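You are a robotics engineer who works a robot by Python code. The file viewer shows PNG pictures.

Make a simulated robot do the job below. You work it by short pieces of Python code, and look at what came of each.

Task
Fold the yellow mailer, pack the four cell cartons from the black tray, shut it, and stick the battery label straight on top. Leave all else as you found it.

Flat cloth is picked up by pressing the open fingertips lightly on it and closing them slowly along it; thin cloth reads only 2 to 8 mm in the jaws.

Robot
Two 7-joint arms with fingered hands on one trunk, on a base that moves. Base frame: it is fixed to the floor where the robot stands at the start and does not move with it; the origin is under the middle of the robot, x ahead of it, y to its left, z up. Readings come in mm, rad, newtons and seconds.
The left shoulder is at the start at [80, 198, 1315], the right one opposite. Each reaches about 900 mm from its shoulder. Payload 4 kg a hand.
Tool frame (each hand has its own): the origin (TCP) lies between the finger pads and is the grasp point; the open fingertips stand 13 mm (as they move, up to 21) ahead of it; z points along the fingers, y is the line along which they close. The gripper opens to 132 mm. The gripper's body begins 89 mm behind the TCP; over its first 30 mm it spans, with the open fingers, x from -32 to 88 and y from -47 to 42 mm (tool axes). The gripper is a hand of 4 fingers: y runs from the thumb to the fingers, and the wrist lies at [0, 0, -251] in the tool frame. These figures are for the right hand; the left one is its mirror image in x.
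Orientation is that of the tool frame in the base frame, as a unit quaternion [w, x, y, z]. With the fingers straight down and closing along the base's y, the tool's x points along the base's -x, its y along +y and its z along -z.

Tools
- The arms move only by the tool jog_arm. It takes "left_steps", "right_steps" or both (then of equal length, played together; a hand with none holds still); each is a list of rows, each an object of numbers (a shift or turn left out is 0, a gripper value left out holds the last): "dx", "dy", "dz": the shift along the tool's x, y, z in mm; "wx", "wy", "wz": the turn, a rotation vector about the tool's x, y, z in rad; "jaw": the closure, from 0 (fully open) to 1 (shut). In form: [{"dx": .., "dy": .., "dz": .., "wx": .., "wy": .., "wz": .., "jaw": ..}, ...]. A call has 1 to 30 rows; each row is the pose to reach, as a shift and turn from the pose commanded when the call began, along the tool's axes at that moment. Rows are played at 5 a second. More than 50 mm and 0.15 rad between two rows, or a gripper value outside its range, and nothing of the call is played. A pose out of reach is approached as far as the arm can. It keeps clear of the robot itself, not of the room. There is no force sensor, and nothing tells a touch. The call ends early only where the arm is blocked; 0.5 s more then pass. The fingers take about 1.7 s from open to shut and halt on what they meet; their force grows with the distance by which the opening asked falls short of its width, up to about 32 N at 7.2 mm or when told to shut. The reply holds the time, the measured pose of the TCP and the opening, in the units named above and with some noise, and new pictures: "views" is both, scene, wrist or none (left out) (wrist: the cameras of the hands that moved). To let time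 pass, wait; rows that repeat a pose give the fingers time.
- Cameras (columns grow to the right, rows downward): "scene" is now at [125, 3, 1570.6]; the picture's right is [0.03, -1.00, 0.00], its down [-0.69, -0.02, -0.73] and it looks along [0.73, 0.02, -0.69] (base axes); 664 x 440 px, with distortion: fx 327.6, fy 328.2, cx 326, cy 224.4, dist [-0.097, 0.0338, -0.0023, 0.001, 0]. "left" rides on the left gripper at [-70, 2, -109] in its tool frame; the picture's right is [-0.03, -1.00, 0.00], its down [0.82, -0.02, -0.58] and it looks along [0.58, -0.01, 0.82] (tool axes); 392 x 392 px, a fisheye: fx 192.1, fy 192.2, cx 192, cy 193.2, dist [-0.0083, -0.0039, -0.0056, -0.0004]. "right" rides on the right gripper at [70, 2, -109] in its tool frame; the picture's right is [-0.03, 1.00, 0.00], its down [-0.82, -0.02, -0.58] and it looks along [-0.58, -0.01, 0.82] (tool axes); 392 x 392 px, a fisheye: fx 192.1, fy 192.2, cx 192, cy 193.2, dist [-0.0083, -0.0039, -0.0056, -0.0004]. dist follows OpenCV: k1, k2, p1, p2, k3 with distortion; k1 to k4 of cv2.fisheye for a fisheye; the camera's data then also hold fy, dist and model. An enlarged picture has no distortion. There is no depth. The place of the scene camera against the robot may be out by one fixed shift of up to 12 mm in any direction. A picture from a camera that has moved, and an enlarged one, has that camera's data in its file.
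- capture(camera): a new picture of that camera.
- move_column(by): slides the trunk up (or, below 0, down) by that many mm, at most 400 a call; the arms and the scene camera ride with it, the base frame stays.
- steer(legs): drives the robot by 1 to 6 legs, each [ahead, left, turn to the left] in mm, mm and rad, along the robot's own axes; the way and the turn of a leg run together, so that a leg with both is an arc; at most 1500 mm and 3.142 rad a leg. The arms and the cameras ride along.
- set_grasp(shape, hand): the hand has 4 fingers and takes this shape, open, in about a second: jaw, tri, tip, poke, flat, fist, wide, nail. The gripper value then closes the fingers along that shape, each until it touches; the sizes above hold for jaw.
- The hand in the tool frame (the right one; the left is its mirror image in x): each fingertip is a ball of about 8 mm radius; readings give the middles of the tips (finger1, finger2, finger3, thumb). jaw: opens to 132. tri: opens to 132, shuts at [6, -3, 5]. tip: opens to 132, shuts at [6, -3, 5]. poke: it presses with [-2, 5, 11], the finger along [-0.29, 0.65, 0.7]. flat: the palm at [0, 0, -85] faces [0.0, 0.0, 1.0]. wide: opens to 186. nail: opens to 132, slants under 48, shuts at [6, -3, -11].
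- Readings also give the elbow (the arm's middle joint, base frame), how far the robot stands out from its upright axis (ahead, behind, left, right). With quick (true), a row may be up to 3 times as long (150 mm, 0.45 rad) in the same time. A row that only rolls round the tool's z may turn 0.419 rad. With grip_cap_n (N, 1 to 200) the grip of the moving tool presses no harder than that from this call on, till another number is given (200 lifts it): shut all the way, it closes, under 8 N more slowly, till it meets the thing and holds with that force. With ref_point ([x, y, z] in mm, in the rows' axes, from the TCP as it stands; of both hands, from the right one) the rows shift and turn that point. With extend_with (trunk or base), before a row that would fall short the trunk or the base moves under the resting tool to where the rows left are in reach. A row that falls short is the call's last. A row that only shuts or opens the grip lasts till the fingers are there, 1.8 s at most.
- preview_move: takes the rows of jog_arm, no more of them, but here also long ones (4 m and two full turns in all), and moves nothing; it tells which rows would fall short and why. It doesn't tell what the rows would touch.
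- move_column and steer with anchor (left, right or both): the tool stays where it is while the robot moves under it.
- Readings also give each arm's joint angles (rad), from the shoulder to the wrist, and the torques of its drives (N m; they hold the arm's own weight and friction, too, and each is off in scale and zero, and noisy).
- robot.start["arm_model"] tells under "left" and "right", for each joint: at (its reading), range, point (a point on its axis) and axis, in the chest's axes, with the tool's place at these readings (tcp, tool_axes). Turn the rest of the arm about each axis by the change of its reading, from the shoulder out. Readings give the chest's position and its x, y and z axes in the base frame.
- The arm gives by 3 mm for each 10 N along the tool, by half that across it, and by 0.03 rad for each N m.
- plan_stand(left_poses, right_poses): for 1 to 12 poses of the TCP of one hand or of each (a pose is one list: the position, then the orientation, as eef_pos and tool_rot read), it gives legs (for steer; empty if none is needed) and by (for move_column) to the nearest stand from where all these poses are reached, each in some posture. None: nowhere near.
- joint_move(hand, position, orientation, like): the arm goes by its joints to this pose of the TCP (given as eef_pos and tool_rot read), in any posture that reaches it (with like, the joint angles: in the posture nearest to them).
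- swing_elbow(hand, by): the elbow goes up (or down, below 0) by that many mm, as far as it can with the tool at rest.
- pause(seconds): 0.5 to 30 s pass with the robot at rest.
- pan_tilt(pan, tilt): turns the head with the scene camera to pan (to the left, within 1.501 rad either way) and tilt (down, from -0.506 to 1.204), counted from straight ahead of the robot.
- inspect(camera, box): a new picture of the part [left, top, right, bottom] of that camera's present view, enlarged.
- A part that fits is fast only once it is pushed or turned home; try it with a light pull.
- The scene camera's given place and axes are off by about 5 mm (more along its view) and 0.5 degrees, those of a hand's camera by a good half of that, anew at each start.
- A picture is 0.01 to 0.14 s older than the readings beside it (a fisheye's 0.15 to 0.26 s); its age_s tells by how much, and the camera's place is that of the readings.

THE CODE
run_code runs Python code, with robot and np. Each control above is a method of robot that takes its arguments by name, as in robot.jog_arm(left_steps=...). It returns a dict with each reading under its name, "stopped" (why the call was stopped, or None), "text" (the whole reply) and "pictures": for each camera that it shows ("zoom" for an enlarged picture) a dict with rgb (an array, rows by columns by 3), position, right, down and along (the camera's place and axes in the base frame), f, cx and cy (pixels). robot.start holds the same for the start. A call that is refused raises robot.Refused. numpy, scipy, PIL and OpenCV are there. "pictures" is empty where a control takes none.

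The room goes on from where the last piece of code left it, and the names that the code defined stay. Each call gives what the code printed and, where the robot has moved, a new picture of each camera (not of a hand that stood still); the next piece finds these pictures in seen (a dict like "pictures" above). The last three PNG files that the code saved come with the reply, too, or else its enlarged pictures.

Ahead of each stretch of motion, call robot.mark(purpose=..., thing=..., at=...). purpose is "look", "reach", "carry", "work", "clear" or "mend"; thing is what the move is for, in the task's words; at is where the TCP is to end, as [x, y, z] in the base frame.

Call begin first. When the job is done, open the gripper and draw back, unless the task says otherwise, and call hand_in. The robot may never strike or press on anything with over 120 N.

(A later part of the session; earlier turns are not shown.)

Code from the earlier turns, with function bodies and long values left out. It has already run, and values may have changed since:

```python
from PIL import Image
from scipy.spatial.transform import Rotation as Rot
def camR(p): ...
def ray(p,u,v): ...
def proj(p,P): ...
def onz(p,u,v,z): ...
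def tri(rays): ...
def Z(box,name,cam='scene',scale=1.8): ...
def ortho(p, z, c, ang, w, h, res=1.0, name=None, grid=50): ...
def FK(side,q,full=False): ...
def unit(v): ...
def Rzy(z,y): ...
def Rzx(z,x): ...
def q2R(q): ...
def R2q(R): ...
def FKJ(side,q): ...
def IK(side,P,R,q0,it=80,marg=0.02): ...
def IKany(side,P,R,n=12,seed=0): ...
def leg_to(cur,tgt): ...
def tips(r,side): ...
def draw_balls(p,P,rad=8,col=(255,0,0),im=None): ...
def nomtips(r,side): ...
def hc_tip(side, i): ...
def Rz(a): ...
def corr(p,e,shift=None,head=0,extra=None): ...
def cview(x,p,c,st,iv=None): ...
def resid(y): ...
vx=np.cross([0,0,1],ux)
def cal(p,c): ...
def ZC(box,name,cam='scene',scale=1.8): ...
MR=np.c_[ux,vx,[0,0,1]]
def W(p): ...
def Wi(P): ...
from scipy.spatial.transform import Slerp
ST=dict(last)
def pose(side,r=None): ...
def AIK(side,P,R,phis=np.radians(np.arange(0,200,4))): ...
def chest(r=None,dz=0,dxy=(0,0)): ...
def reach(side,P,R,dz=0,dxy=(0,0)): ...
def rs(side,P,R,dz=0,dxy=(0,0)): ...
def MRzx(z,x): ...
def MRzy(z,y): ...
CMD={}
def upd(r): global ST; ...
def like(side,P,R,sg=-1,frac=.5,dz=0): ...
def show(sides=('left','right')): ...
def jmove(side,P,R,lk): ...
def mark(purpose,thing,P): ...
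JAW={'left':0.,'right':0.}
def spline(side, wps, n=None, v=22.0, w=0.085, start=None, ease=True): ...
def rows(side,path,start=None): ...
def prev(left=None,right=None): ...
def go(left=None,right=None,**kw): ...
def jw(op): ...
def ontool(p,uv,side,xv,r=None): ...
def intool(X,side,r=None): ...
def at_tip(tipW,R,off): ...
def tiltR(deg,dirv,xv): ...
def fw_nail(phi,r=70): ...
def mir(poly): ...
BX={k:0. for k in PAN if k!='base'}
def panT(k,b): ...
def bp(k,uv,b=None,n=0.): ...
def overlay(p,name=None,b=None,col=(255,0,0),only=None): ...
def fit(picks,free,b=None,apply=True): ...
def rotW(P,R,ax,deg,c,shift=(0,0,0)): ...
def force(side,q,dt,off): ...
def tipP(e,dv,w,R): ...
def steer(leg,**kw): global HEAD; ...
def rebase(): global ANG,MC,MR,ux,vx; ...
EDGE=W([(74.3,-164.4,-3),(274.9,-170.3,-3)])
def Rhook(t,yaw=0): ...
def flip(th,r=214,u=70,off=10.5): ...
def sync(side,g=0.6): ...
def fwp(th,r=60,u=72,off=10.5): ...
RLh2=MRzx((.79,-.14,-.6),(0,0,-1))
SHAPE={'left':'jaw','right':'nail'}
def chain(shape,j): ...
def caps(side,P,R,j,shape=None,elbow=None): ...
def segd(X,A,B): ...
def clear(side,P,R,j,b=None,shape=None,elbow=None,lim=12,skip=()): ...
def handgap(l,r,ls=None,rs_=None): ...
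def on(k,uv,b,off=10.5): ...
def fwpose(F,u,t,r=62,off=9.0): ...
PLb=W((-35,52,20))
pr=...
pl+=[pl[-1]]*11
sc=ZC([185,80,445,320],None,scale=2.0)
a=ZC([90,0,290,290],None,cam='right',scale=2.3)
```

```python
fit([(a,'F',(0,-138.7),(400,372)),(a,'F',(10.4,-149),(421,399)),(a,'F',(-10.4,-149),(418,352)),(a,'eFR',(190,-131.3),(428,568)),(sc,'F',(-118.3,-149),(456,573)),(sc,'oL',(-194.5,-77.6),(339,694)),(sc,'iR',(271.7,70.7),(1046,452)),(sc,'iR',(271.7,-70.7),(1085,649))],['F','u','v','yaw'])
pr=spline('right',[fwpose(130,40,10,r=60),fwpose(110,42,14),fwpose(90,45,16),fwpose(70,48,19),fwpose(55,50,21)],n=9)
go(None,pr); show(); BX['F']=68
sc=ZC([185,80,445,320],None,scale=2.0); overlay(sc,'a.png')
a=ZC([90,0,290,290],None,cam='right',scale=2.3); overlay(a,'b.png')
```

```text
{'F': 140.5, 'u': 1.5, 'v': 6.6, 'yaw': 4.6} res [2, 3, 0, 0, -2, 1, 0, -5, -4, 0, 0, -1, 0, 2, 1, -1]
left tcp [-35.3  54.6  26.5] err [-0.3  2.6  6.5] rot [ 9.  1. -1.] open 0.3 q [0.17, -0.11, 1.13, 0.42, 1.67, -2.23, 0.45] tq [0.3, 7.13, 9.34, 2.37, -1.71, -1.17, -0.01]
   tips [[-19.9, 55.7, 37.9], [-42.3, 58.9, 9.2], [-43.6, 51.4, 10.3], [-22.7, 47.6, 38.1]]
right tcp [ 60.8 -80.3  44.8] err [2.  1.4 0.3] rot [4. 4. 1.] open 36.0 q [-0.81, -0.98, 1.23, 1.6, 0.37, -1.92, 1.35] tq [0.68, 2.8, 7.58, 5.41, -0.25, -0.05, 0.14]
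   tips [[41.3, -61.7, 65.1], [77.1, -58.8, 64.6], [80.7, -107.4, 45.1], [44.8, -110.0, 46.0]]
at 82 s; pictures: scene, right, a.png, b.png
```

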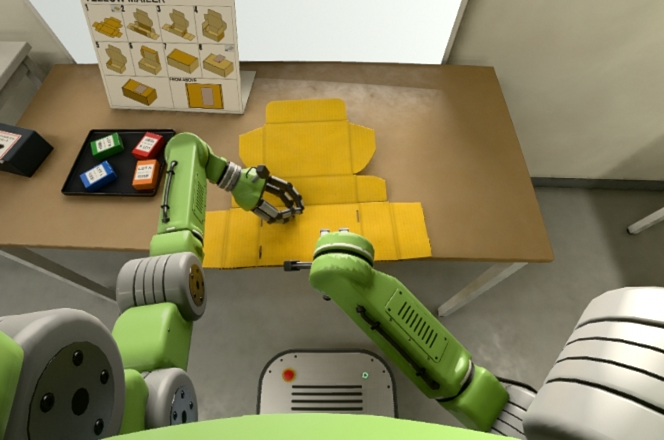

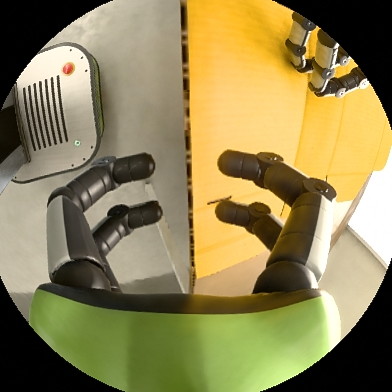

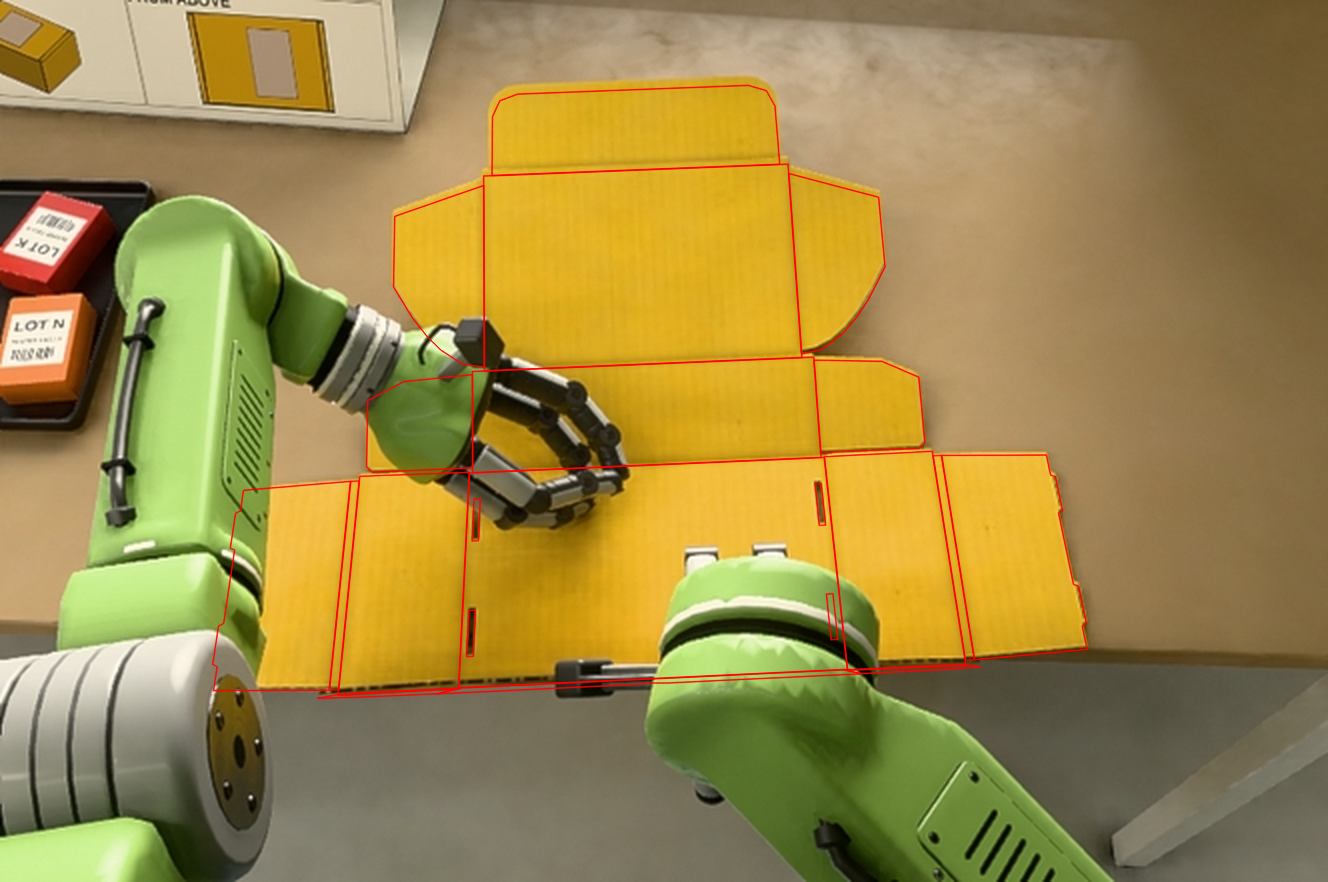

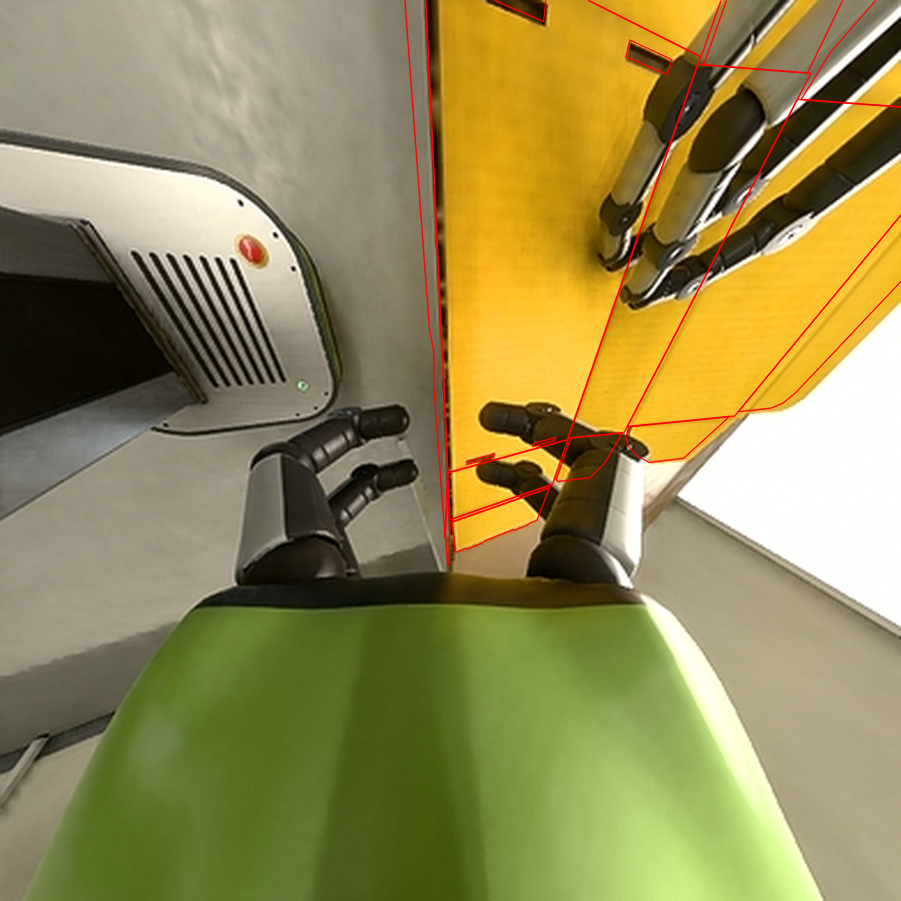

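```python
fit([(a,'F',(0,-138.7),(448,378)),(sc,'F',(-118.3,-149),(437,683)),(sc,'wR',(173.5,269.7),(878,191)),(sc,'wL',(-173.5,269.7),(393,210)),(sc,'tuck',(0,365),(630,79)),(sc,'base',(-114.4,-56.2),(471,656)),(sc,'base',(114.4,56.2),(817,481)),(sc,'iR',(271.7,70.7),(1046,452)),(sc,'iR',(271.7,-70.7),(1085,649))],['F','B','u','v','yaw'])
BX.update(lid=0,tuck=0); rebase(); print(Wi(EDGE),Wi(ST['chest position']))
def lidpose(B,u,r,inpl,offp,op,gap=0.,b=None):
    # inpl: angle of the fingers from -u toward the lid's free end; offp: angle pointing toward the underside
    b=dict(b or BX,B=B); Rl,t=panT('lid',b); i,o=np.radians([inpl,offp])
    d=Rl@np.array([-np.cos(i)*np.cos(o),np.sin(i)*np.cos(o),-np.sin(o)]); x=Rl@np.array([np.sin(i),np.cos(i),0])
    R=MRzx(d,x); tip=bp('lid',(u,76.5+r),b,-(10.3+gap))
    return at_tip(tip,R,(0,8+op/2,5)),R
OP=40
KEY=[(16,205,135,28,27,12),(16,140,165,28,27,12),(24,132,165,27,24,0),(40,120,158,20,22,0),(60,112,150,8,20,0),(80,108,142,-5,18,0),(100,105,135,-18,12,0),(120,105,130,-28,2,0),(132,105,128,-30,-6,0),(140,105,127,-30,-10,0)]
SHAPE['right']='jaw'
for B,u,r,i,o,g in KEY:
    P,R=lidpose(B,u,r,i,o,OP,g); print(B,np.round(MR.T@R[:,2],2).tolist(),clear('right',P,R,jw(OP),dict(BX,B=B)),'\n      ',rs('right',P,R).split('|')[1])
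RL2=MRzx((.62,.12,-.78),(0,0,-1))
for v in(20,): 
    P=at_tip((-243,v,9.5),RL2,(18,0,5)); print(Wi(P),clear('left',P,RL2,jw(70),dict(BX,B=140)),rs('left',P,RL2))
```

```text
{'F': 73.6, 'B': 16.4, 'u': 4.4, 'v': 6.4, 'yaw': 5.2} res [-1, -15, 6, 0, 2, -2, -2, 3, 1, 0, 4, 2, 4, 1, 2, -1, 7, -4]
[[ 69.3 -57.1  -3. ]
 [269.2 -74.7  -3. ]] [   9.3 -427.4  475.6]
16 [-0.79, 0.53, -0.32] {'table:mid+': 2} 
        n5 q1 0.3 q5 1.7..1.8 q6 -1.6..-1.5 q7 1.4..1.8
16 [-0.79, 0.53, -0.32] {'wR:prox+': 4, 'table:mid+': 10} 
        n4 q1 0.2 q5 1.7..1.7 q6 -1.4..-1.4 q7 1.5..1.7
24 [-0.81, 0.54, -0.2] {'lid:tip+': 7, 'wR:tip+': 0, 'wR:prox+': -7} 
        n5 q1 0.2 q5 1.8..1.9 q6 -1.5..-1.4 q7 1.3..1.7
40 [-0.87, 0.48, -0.08] {'lid:tip+': 1, 'wR:tip+': 0, 'wR:prox+': -9} 
        n5 q1 0.2 q5 2.0..2.0 q6 -1.6..-1.6 q7 1.1..1.4
60 [-0.93, 0.36, -0.06] {'lid:tip+': 0, 'lid:mid+': 12, 'wR:tip+': 0, 'wR:prox+': -10} 
        n8 q1 0.3 q5 2.1..2.1 q6 -1.8..-1.8 q7 0.8..1.2
80 [-0.95, 0.29, -0.14] {'lid:tip+': 0, 'lid:mid+': 10, 'wR:tip+': 0, 'wR:prox+': -11} 
        n7 q1 0.3 q5 2.1..2.1 q6 -2.0..-1.9 q7 0.5..1.0
100 [-0.93, 0.26, -0.26] {'lid:tip+': 0, 'lid:mid+': 6, 'wR:tip+': 0, 'wR:prox+': -9} 
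        n6 q1 0.3 q5 2.0..2.1 q6 -2.1..-2.0 q7 0.3..0.7
120 [-0.88, 0.26, -0.39] {'lid:tip+': 0, 'lid:mid+': 7, 'wR:tip+': 0, 'wR:prox+': 2} 
        n7 q1 0.3 q5 1.8..2.0 q6 -2.2..-2.0 q7 -0.1..0.5
132 [-0.86, 0.26, -0.44] {'lid:tip+': 0, 'lid:mid+': 9, 'wR:tip+': 0, 'wR:palm': 2} 
        n8 q1 0.3 q5 1.8..2.0 q6 -2.3..-2.0 q7 -0.3..0.3
140 [-0.85, 0.27, -0.45] {'F:tip-': 9, 'F:mid-': 7, 'lid:tip+': 0, 'lid:mid+': 11, 'eFR:tip-': 9, 'eFR:prox-': -3, 'wR:tip+': 0, 'wR:palm': 4} 
        n7 q1 0.4 q5 1.7..1.9 q6 -2.2..-2.0 q7 -0.5..0.1
[-232.4   22.1   24.7] {'iL:tip+': 1, 'table:tip+': 4} n3 q1 0.6 q5 2.6..2.8 q6 2.5..2.8 q7 1.8..2.0 | n7 q1 0.6 q5 1.4..2.0 q6 -2.8..-2.1 q7 0.4..1.2
at 82 s; pictures: none, as the robot has not moved
```

```python
sc=ZC([215,85,435,280],None,scale=2.2); overlay(sc,'a.png')
Image.fromarray(sc['rgb']).save('b.png')
KEY=[(16,205,140,28,27,12),(16,140,165,28,27,12),(24,134,165,27,20,0),(40,120,160,20,14,0),(60,112,152,8,13,0),(80,108,146,-7,12,0),(100,105,140,-20,8,0),(120,105,138,-27,-2,0),(132,105,138,-28,-10,0),(140,105,138,-28,-15,0)]
for B,u,r,i,o,g in KEY:
    P,R=lidpose(B,u,r,i,o,OP,g); print(B,np.round(MR.T@R[:,2],2).tolist(),clear('right',P,R,jw(OP),dict(BX,B=B)),'\n      ',rs('right',P,R).split('|')[1])
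```

```text
16 [-0.79, 0.53, -0.32] {'table:mid+': 3} 
        n5 q1 0.3 q5 1.7..1.8 q6 -1.6..-1.5 q7 1.4..1.8
16 [-0.79, 0.53, -0.32] {'wR:prox+': 4, 'table:mid+': 10} 
        n4 q1 0.2 q5 1.7..1.7 q6 -1.4..-1.4 q7 1.5..1.7
24 [-0.84, 0.53, -0.14] {'lid:tip+': 9, 'wR:tip+': 0, 'wR:prox+': -3} 
        n5 q1 0.2 q5 1.9..2.0 q6 -1.5..-1.5 q7 1.3..1.6
40 [-0.91, 0.41, 0.03] {'lid:tip+': 1, 'wR:tip+': 0, 'wR:prox+': -2} 
        n4 q1 0.2 q5 2.2..2.2 q6 -1.8..-1.7 q7 1.1..1.3
60 [-0.96, 0.26, 0.0] {'lid:tip+': 0, 'wR:tip+': 0, 'wR:prox+': -3} 
        n5 q1 0.3 q5 2.2..2.2 q6 -2.0..-2.0 q7 0.9..1.2
80 [-0.97, 0.18, -0.15] {'lid:tip+': 0, 'lid:mid+': 10, 'wR:tip+': 0, 'wR:prox+': -5} 
        n7 q1 0.3 q5 2.1..2.2 q6 -2.2..-2.1 q7 0.6..1.1
100 [-0.93, 0.2, -0.31] {'lid:tip+': 0, 'lid:mid+': 6, 'wR:tip+': 0, 'wR:prox+': -4} 
        n7 q1 0.3 q5 1.9..2.1 q6 -2.3..-2.1 q7 0.3..0.8
120 [-0.89, 0.2, -0.41] {'lid:tip+': 0, 'lid:mid+': 8, 'wR:tip+': 0, 'wR:palm': 6} 
        n6 q1 0.3 q5 1.9..2.1 q6 -2.3..-2.1 q7 0.1..0.5
132 [-0.87, 0.18, -0.46] {'lid:tip+': 0, 'lid:mid+': 11, 'wR:tip+': 0, 'wR:palm': 8} 
        n6 q1 0.3 q5 1.8..2.1 q6 -2.4..-2.1 q7 -0.1..0.4
140 [-0.85, 0.18, -0.49] {'F:tip-': 7, 'F:mid-': 5, 'lid:tip+': 0, 'lid:mid+': 12, 'eFR:tip-': 4, 'eFR:mid-': 2, 'wR:tip+': 0, 'wR:palm': 11} 
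        n7 q1 0.4 q5 1.7..2.1 q6 -2.4..-2.1 q7 -0.3..0.3
at 82 s; pictures: a.png, b.png
```

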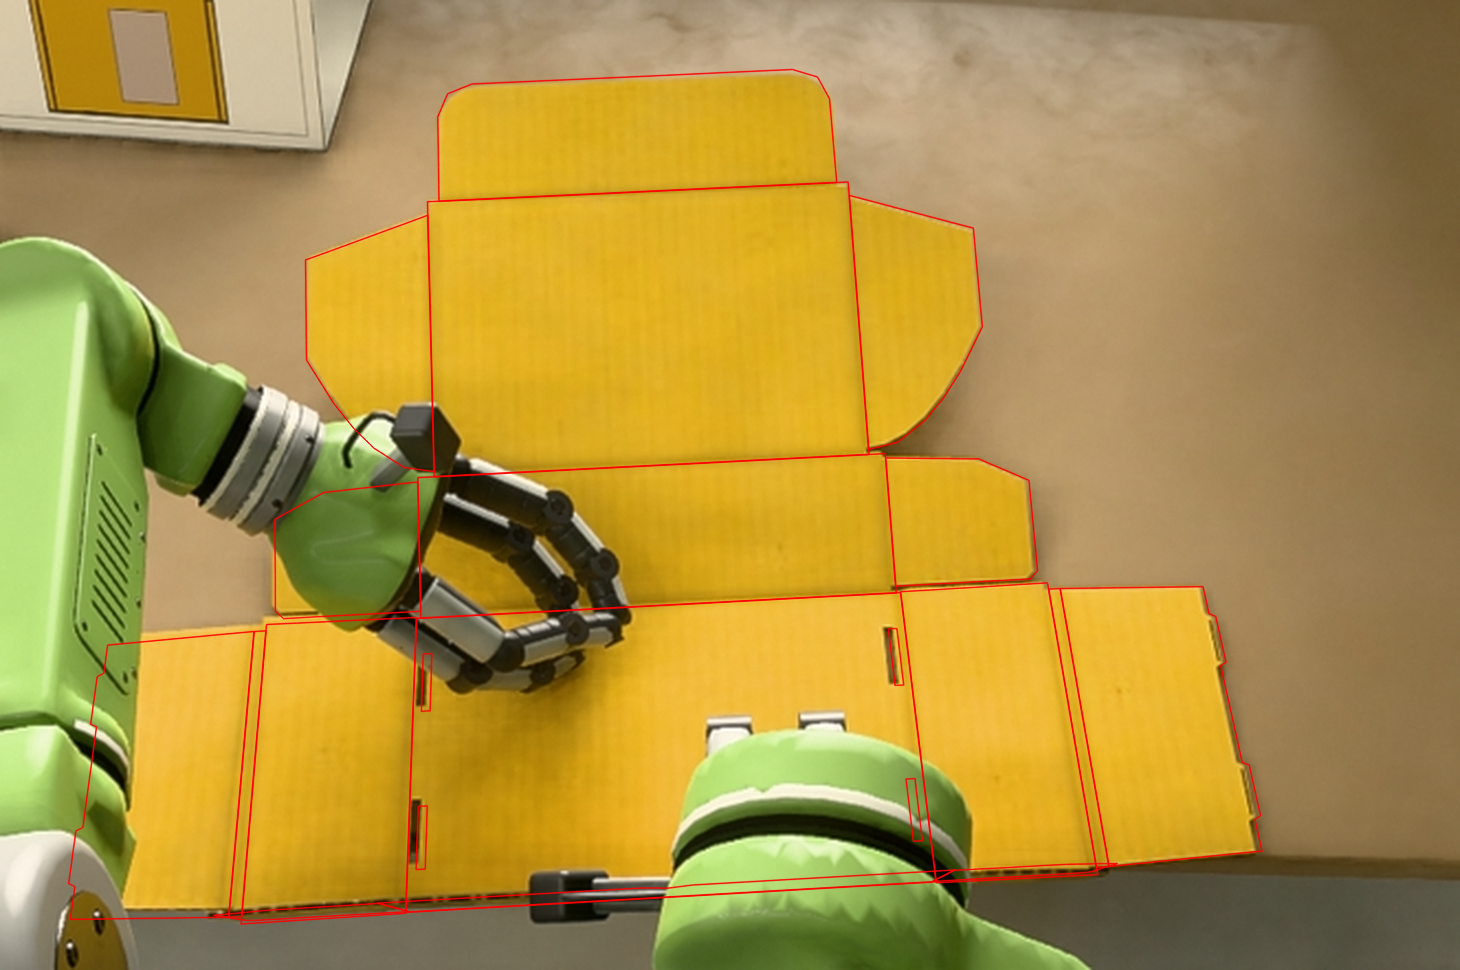

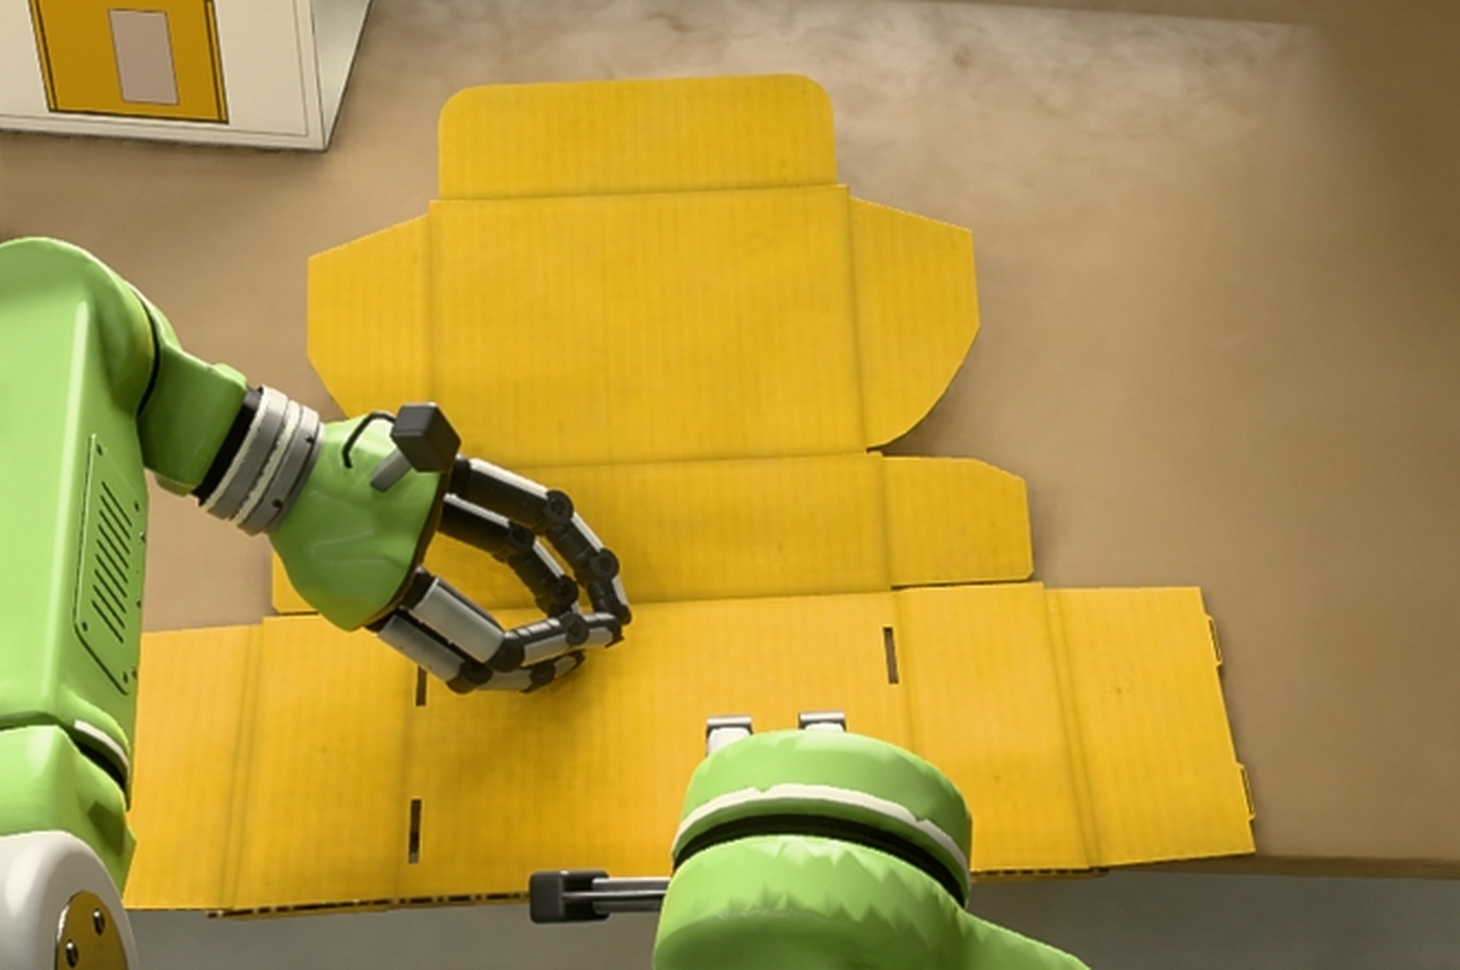

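```python
fit([(sc,'base',(-114.4,-24.8),(416,799)),(sc,'base',(-114.4,-56.2),(413,862)),(sc,'base',(-114.4,24.8),(420,705)),(sc,'base',(114.4,56.2),(887,627)),(sc,'base',(114.4,24.8),(894,684)),(sc,'iR',(271.7,70.7),(1199,587)),(sc,'iR',(271.7,-70.7),(1254,852)),(sc,'oL',(-194.5,77.6),(263,617)),
(sc,'wR',(173.5,269.7),(971,231)),(sc,'wL',(-173.5,269.7),(308,258)),(sc,'lid',(110,299),(848,185)),(sc,'lid',(-110,299),(429,201)),(sc,'eFL',(-190,-131.3),(209,916)),(sc,'eFR',(190,-131.3),(1110,871))],['F','B','u','v','yaw'])
rebase(); print(Wi(EDGE))
def check(side,path,b=None,lim=6,step=1,shape=None,bs=None):
    for i in range(0,len(path),step):
        c=clear(side,*path[i],b=bs[i] if bs else b,lim=lim,shape=shape)
        if c: print('  ',side,i,c)
sync('right',.5)
P0,R0=CMD['right']
pr=spline('right',[(P0+[0,0,30]+vx*6,),(W((105,-55,112)),Rhook(12,-8))],n=5)
mark('reach','yellow mailer: lid wing, to raise the back wall',W((200,200,45)))
check('right',pr,shape='nail')
go(None,pr)
upd(robot.set_grasp(shape='jaw',hand='right')); JAW['right']=0.
Pw,Rw=lidpose(16,205,140,28,27,OP,10)
Rm=Slerp([0,1],Rot.from_matrix([CMD['right'][1],Rw]))([.45,.85]).as_matrix()
pr=spline('right',[(W((190,60,120)),Rm[0],jw(70)),(Pw+MR@[14,-8,30],Rm[1],jw(OP)),(Pw,Rw)],w=.11,v=26)
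PL2=at_tip((-243,23,3.5),RL2,(18,0,5))
pl=spline('left',[(CMD['left'][0]+[0,0,28],),(W((-150,38,68)),RL2,jw(50)),(PL2+[0,0,22],RL2,jw(70)),(PL2,)],n=16)
print(len(pr)); check('right',pr); check('left',pl); print(prev(pl,pr))
```

```text
{'F': 69.6, 'B': 15.1, 'u': -2.5, 'v': 2.2, 'yaw': -0.5} res [1, 1, 1, 1, 1, 0, 1, 0, 0, -1, 0, 0, 1, 0, 0, 0, 0, 0, 0, 0, -1, 0, 0, 0, -3, 0, 0, 1]
[[ 72.4 -58.6  -3. ]
 [272.4 -74.3  -3. ]]
23
   right 22 {'table:mid+': 5}
   left 15 {'iL:tip-': -5, 'table:tip+': -2}
every row is in reach
left fingertips at the last pose, as now bent (base frame): [[638.0, -232.0, 769.0], [621.0, -209.0, 748.0], [614.0, -213.0, 748.0], [630.0, -237.0, 770.0]] || every row is in reach
right fingertips at the last pose, as now bent (base frame): [[986.0, -581.0, 727.0], [952.0, -575.0, 718.0], [924.0, -522.0, 854.0], [960.0, -528.0, 862.0]]
at 84 s; pictures: scene, right
```

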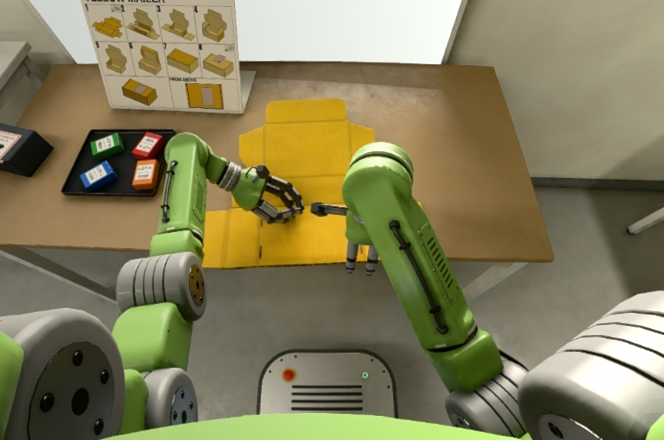

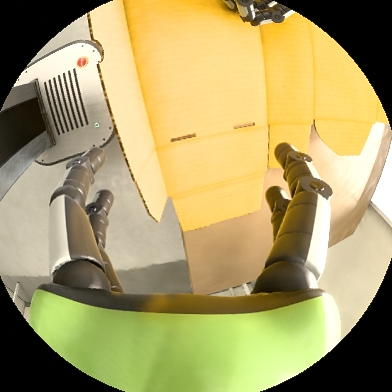

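```python
Pw,Rw=lidpose(15,203,148,28,27,OP,8)
pr=spline('right',[(W((190,60,120)),Rm[0],jw(70)),(Pw+MR@[14,-8,30],Rm[1],jw(OP)),(Pw,Rw)],w=.12,v=28)
PL2=at_tip((-243,19,3.5),RL2,(18,0,5))
pl=spline('left',[(CMD['left'][0]+[0,0,28],),(W((-150,36,68)),RL2,jw(50)),(PL2+[0,0,24],RL2,jw(70)),(PL2,)],n=len(pr))
go(pl,pr); show()
sc=ZC([195,85,455,300],None,scale=2.0); overlay(sc,'a.png')
a=ZC([70,60,320,300],None,cam='right',scale=2.3); Image.fromarray(draw_balls(a,tips(ST,'right'),im=overlay(a))).save('b.png')
```

```text
left tcp [-232.9   21.    24.6] err [-0.5 -0.1  5.9] rot [-9. -6. -1.] open 69.7 q [0.62, -0.44, 1.4, 0.6, 1.46, -2.26, 0.52] tq [0.41, 5.7, 9.87, 2.79, -1.65, -1.21, -0.43]
   tips [[-224.9, 66.1, 31.5], [-251.2, 60.8, 8.1], [-234.4, -24.4, 9.5], [-208.6, -17.1, 33.0]]
right tcp [196.7 220.   47.6] err [ 1.  -0.9 -0.7] rot [ 3. -1. -1.] open 40.4 q [0.33, 0.23, 0.82, 0.2, 1.75, -1.52, 1.52] tq [0.75, 14.9, 10.28, 4.87, 0.84, 0.09, 0.09]
   tips [[212.8, 238.2, 24.6], [195.5, 208.4, 15.4], [173.1, 206.8, 66.9], [190.0, 238.2, 75.1]]
at 89 s; pictures: scene, right, left, a.png, b.png
```

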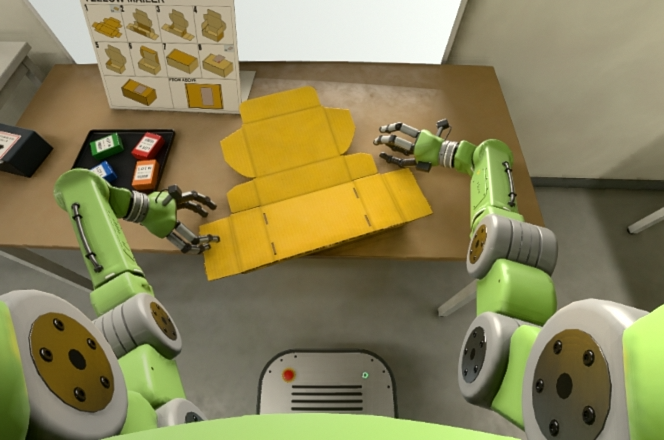

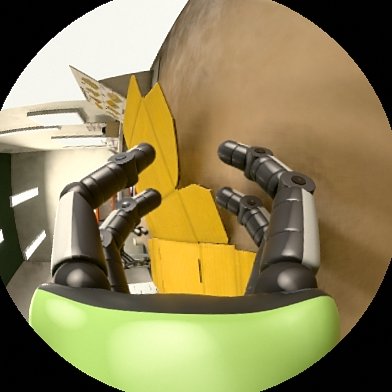

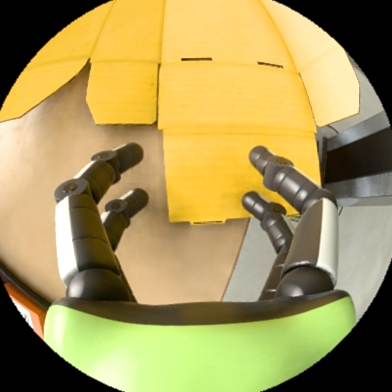

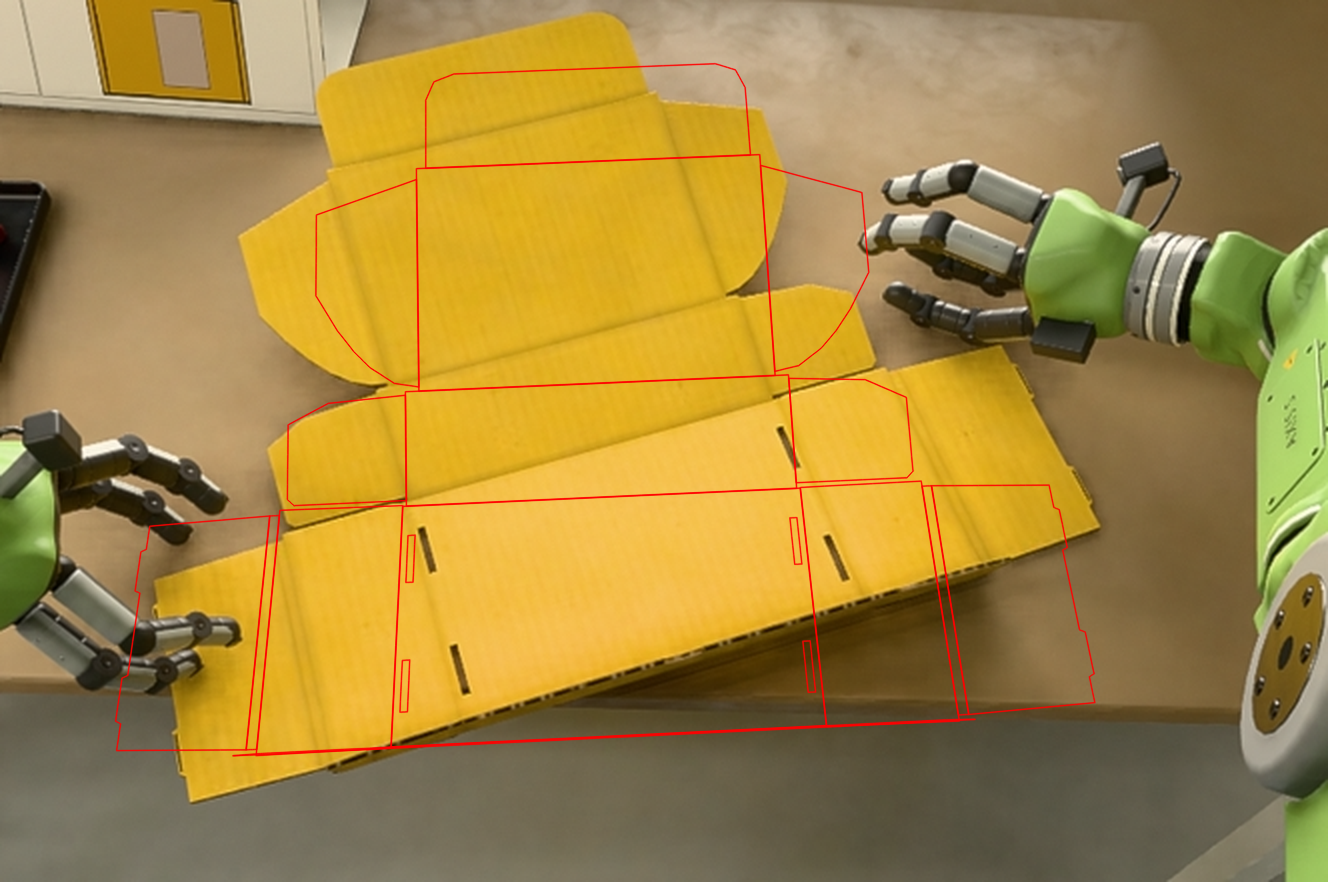

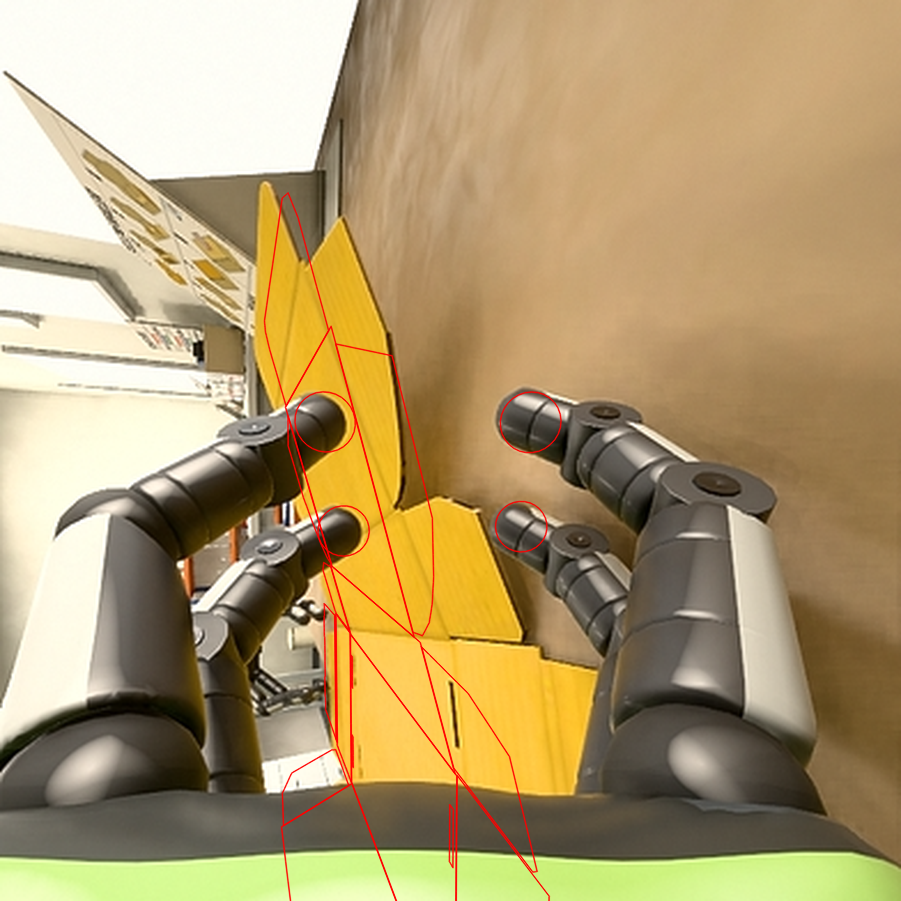

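```python
BX.update(u=14,v=38,yaw=14)
fit([(sc,'base',(-114.4,-24.8),(454,645)),(sc,'base',(-114.4,-56.2),(466,693)),(sc,'base',(-114.4,56.2),(422,528)),(sc,'base',(-114.4,24.8),(433,571)),(sc,'base',(114.4,56.2),(780,427)),(sc,'base',(114.4,24.8),(797,468)),(sc,'base',(114.4,-24.8),(827,535)),(sc,'base',(114.4,-56.2),(846,579)),
(sc,'iR',(271.7,70.7),(1003,347)),(sc,'iR',(271.7,-70.7),(1100,527)),(sc,'iL',(-271.7,70.7),(155,580)),(sc,'iL',(-271.7,-70.7),(191,801)),
(sc,'wR',(173.5,269.7),(762,110)),(sc,'wL',(-173.5,269.7),(239,238)),(sc,'lid',(110,299),(657,92)),(sc,'lid',(-110,299),(328,171)),(sc,'eFL',(-190,-131.3),(330,768)),(sc,'eFR',(190,-131.3),(1012,560)),(a,'wR',(173.5,269.7),(343,218)),(a,'eBR',(190,131),(479,509))],['F','B','u','v','yaw'])
overlay(sc,'a.png'); overlay(a,'b.png')
def pinchpose(b,u,r,inpl,offp):
    Rl,t=panT('lid',b); i,o=np.radians([inpl,offp])
    d=Rl@np.array([-np.cos(i)*np.cos(o),np.sin(i)*np.cos(o),-np.sin(o)]); x=Rl@np.array([np.sin(i),np.cos(i),0])
    R=MRzx(d,x); return at_tip(bp('lid',(u,76.5+r),b,-1.2),R,(0,0,5)),R
TG=dict(BX,u=6.,v=-4.,yaw=-4.5)
for b in(BX,TG):
    P,R=pinchpose(b,140,168,33,22); print(Wi(P),clear('right',P,R,jw(40),b),clear('right',P,R,jw(2),b),rs('right',P,R).split('|')[1])
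print(Wi(ST['right_elbow']))
```

```text
{'F': 69.6, 'B': 15.9, 'u': 16.8, 'v': 37.1, 'yaw': 15.2} res [0, 0, 1, 0, 0, -1, 1, 0, 0, -1, 1, -1, 0, 0, 1, 1, -1, -3, 1, 0, 0, 0, 0, 1, 0, -1, 0, -1, 0, 0, -1, 1, -3, 0, 1, 0, 1, -2, -2, 3]
[ 93.9 302.   46.3] {'table:prox+': 1} {'lid:tip-': 10, 'wR:tip-': -1, 'wR:mid+': 3, 'table:prox+': 9}  none
[167.9 219.4  46.3] {'table:prox+': 1} {'lid:tip-': 10, 'wR:tip-': -1, 'wR:mid+': 3, 'table:prox+': 9}  n5 q1 0.3 q5 1.8..1.9 q6 -1.3..-1.3 q7 1.4..1.7
[ 293.3 -172.8  262.5]
at 89 s; pictures: a.png, b.png
```

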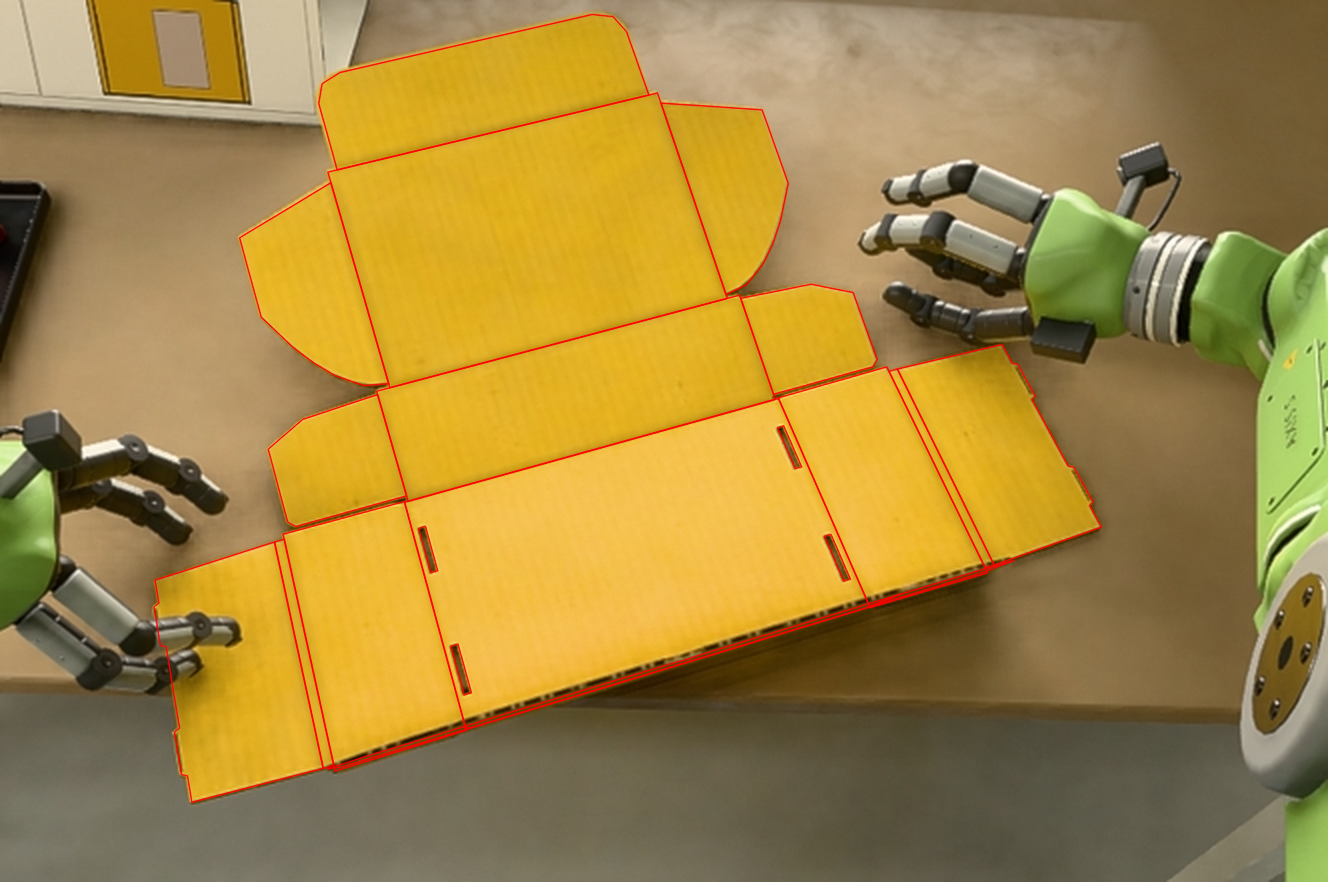

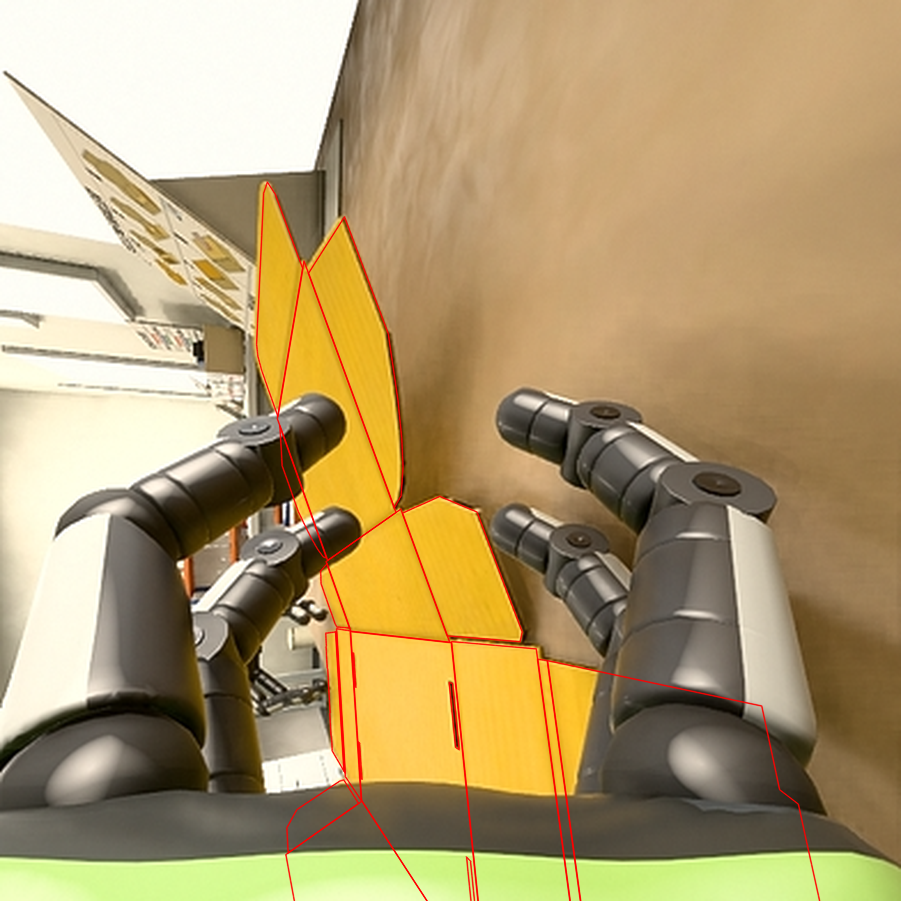

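```python
for u,r,i,o in((150,160,45,28),(152,160,52,32),(150,165,55,35),(152,155,60,38)):
  for b in(BX,TG):
    P,R=pinchpose(b,u,r,i,o); print(u,r,i,o,Wi(P),clear('right',P,R,jw(34),b),clear('right',P,R,jw(2),b),rs('right',P,R).split('|')[1])
```

```text
150 160 45 28 [105.  296.4  44.4] {'wR:mid+': 10, 'table:prox+': 4} {'wR:tip-': -1, 'wR:mid+': 0, 'table:prox+': 10}  n3 q1 0.1 q5 1.8..1.9 q6 -1.3..-1.2 q7 1.3..1.4
150 160 45 28 [176.5 210.3  44.4] {'wR:mid+': 10, 'table:prox+': 4} {'wR:tip-': -1, 'wR:mid+': 0, 'table:prox+': 10}  n6 q1 0.2 q5 1.5..1.8 q6 -1.1..-1.0 q7 1.4..1.8
152 160 52 32 [106.6 296.5  44.7] {'wR:tip+': 11, 'wR:mid+': 7, 'table:mid+': 6} {'wR:tip-': -1, 'wR:mid+': -3}  n4 q1 0.1 q5 1.6..1.7 q6 -1.1..-1.1 q7 1.4..1.7
152 160 52 32 [177.9 209.9  44.7] {'wR:tip+': 11, 'wR:mid+': 7, 'table:mid+': 6} {'wR:tip-': -1, 'wR:mid+': -3}  n7 q1 0.2 q5 1.3..1.7 q6 -0.9..-0.8 q7 1.4..2.0
150 165 55 35 [103.1 300.4  46.3] {'wR:tip+': 9, 'wR:mid+': 3, 'table:mid+': 9} {'wR:tip-': -2, 'wR:mid+': -6}  n4 q1 0.1 q5 1.5..1.6 q6 -1.1..-1.0 q7 1.6..1.9
150 165 55 35 [176.  214.8  46.3] {'wR:tip+': 9, 'wR:mid+': 3, 'table:mid+': 9} {'wR:tip-': -2, 'wR:mid+': -6}  n9 q1 0.1 q5 1.1..1.6 q6 -0.9..-0.7 q7 1.4..2.2
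152 155 60 38 [107.3 291.5  43.7] {'eBR:prox+': 5, 'wR:tip+': 8, 'wR:mid+': 2, 'table:mid+': 8} {'eBR:prox+': 9, 'wR:tip-': -2, 'wR:mid+': -7}  n5 q1 0.0 q5 1.3..1.5 q6 -1.0..-0.9 q7 1.6..2.0
152 155 60 38 [176.9 205.   43.7] {'eBR:prox+': 5, 'wR:tip+': 8, 'wR:mid+': 2, 'table:mid+': 8} {'eBR:prox+': 9, 'wR:tip-': -2, 'wR:mid+': -7}  n7 q1 0.1 q5 0.9..1.4 q6 -0.8..-0.5 q7 1.7..2.4
at 89 s; pictures: none, as the robot has not moved
```

```python
sync('right',.5)
Pg,Rg=pinchpose(BX,148,160,47,28)
pr=spline('right',[(Pg-Rg[:,2]*62+[0,0,-8],Rg,jw(34)),(Pg-Rg[:,2]*30+[0,0,-3],Rg),(Pg,Rg)],n=9)
check('right',pr,lim=5); print(prev(None,pr))
mark('mend','yellow mailer: pinch its wing to square it again',Pg)
go(None,pr); 
a=ZC([70,60,320,300],None,cam='right',scale=2.3); Image.fromarray(draw_balls(a,tips(ST,'right'),im=overlay(a))).save('b.png'); show()
```

```text
right 5 {'wR:tip+': 0}
   right 6 {'wR:tip+': 4}
   right 8 {'table:prox+': 4}
every row is in reach
right fingertips at the last pose, as now bent (base frame): [[1020.0, -446.0, 766.0], [985.0, -439.0, 760.0], [979.0, -421.0, 812.0], [1013.0, -429.0, 819.0]]
left tcp [-233.4   20.9   25. ] err [-1.1 -0.2  6.3] rot [-12.  -3.   1.] open 69.7 q [0.62, -0.44, 1.4, 0.6, 1.46, -2.26, 0.53] tq [0.89, 5.01, 9.37, 2.82, -1.56, -0.82, -0.49]
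   tips [[-225.5, 66.0, 31.7], [-251.9, 60.6, 8.4], [-235.1, -23.8, 10.1], [-209.1, -17.2, 33.4]]
right tcp [102.1 297.8  46.4] err [-0.9  2.1  2. ] rot [11.  2.  1.] open 34.8 q [0.11, 0.62, 0.35, 0.18, 1.83, -1.22, 1.36] tq [0.42, 17.62, 9.87, 4.59, 0.74, 0.0, 0.14]
   tips [[116.1, 316.1, 25.3], [97.7, 286.3, 17.9], [79.9, 285.2, 65.1], [99.6, 315.1, 72.2]]
at 91 s; pictures: scene, right, b.png
```

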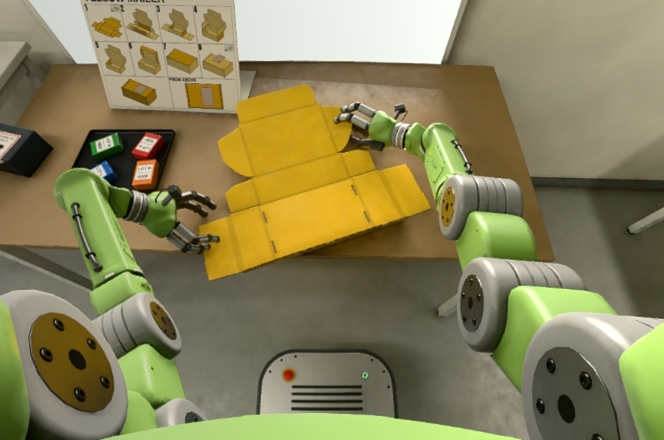

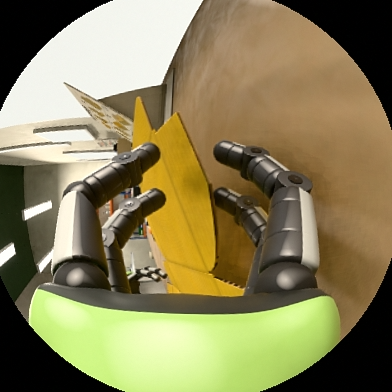

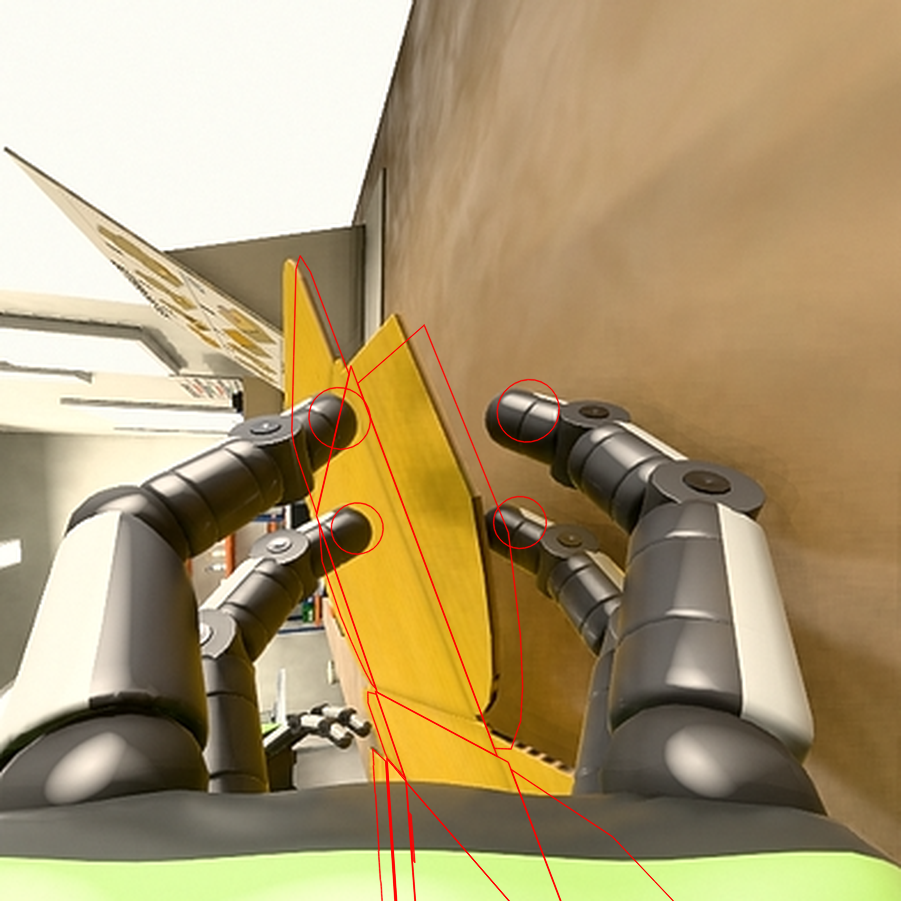

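```python
sc=ZC([195,70,455,300],None,scale=2.0); overlay(sc,'a.png')
fit([(a,'wR',(173.5,269.7),(396,315)),(a,'wR',(173.5,215),(472,497)),(a,'lid',(110,299),(339,359)),(a,'lid',(110,150.5),(478,718))],['u','v','B'],apply=False)
```

```text
{'u': 4.0, 'v': 45.2, 'B': 17.0} res [1, 0, 3, 4, -3, -2, -2, -4]
at 91 s; pictures: a.png
```

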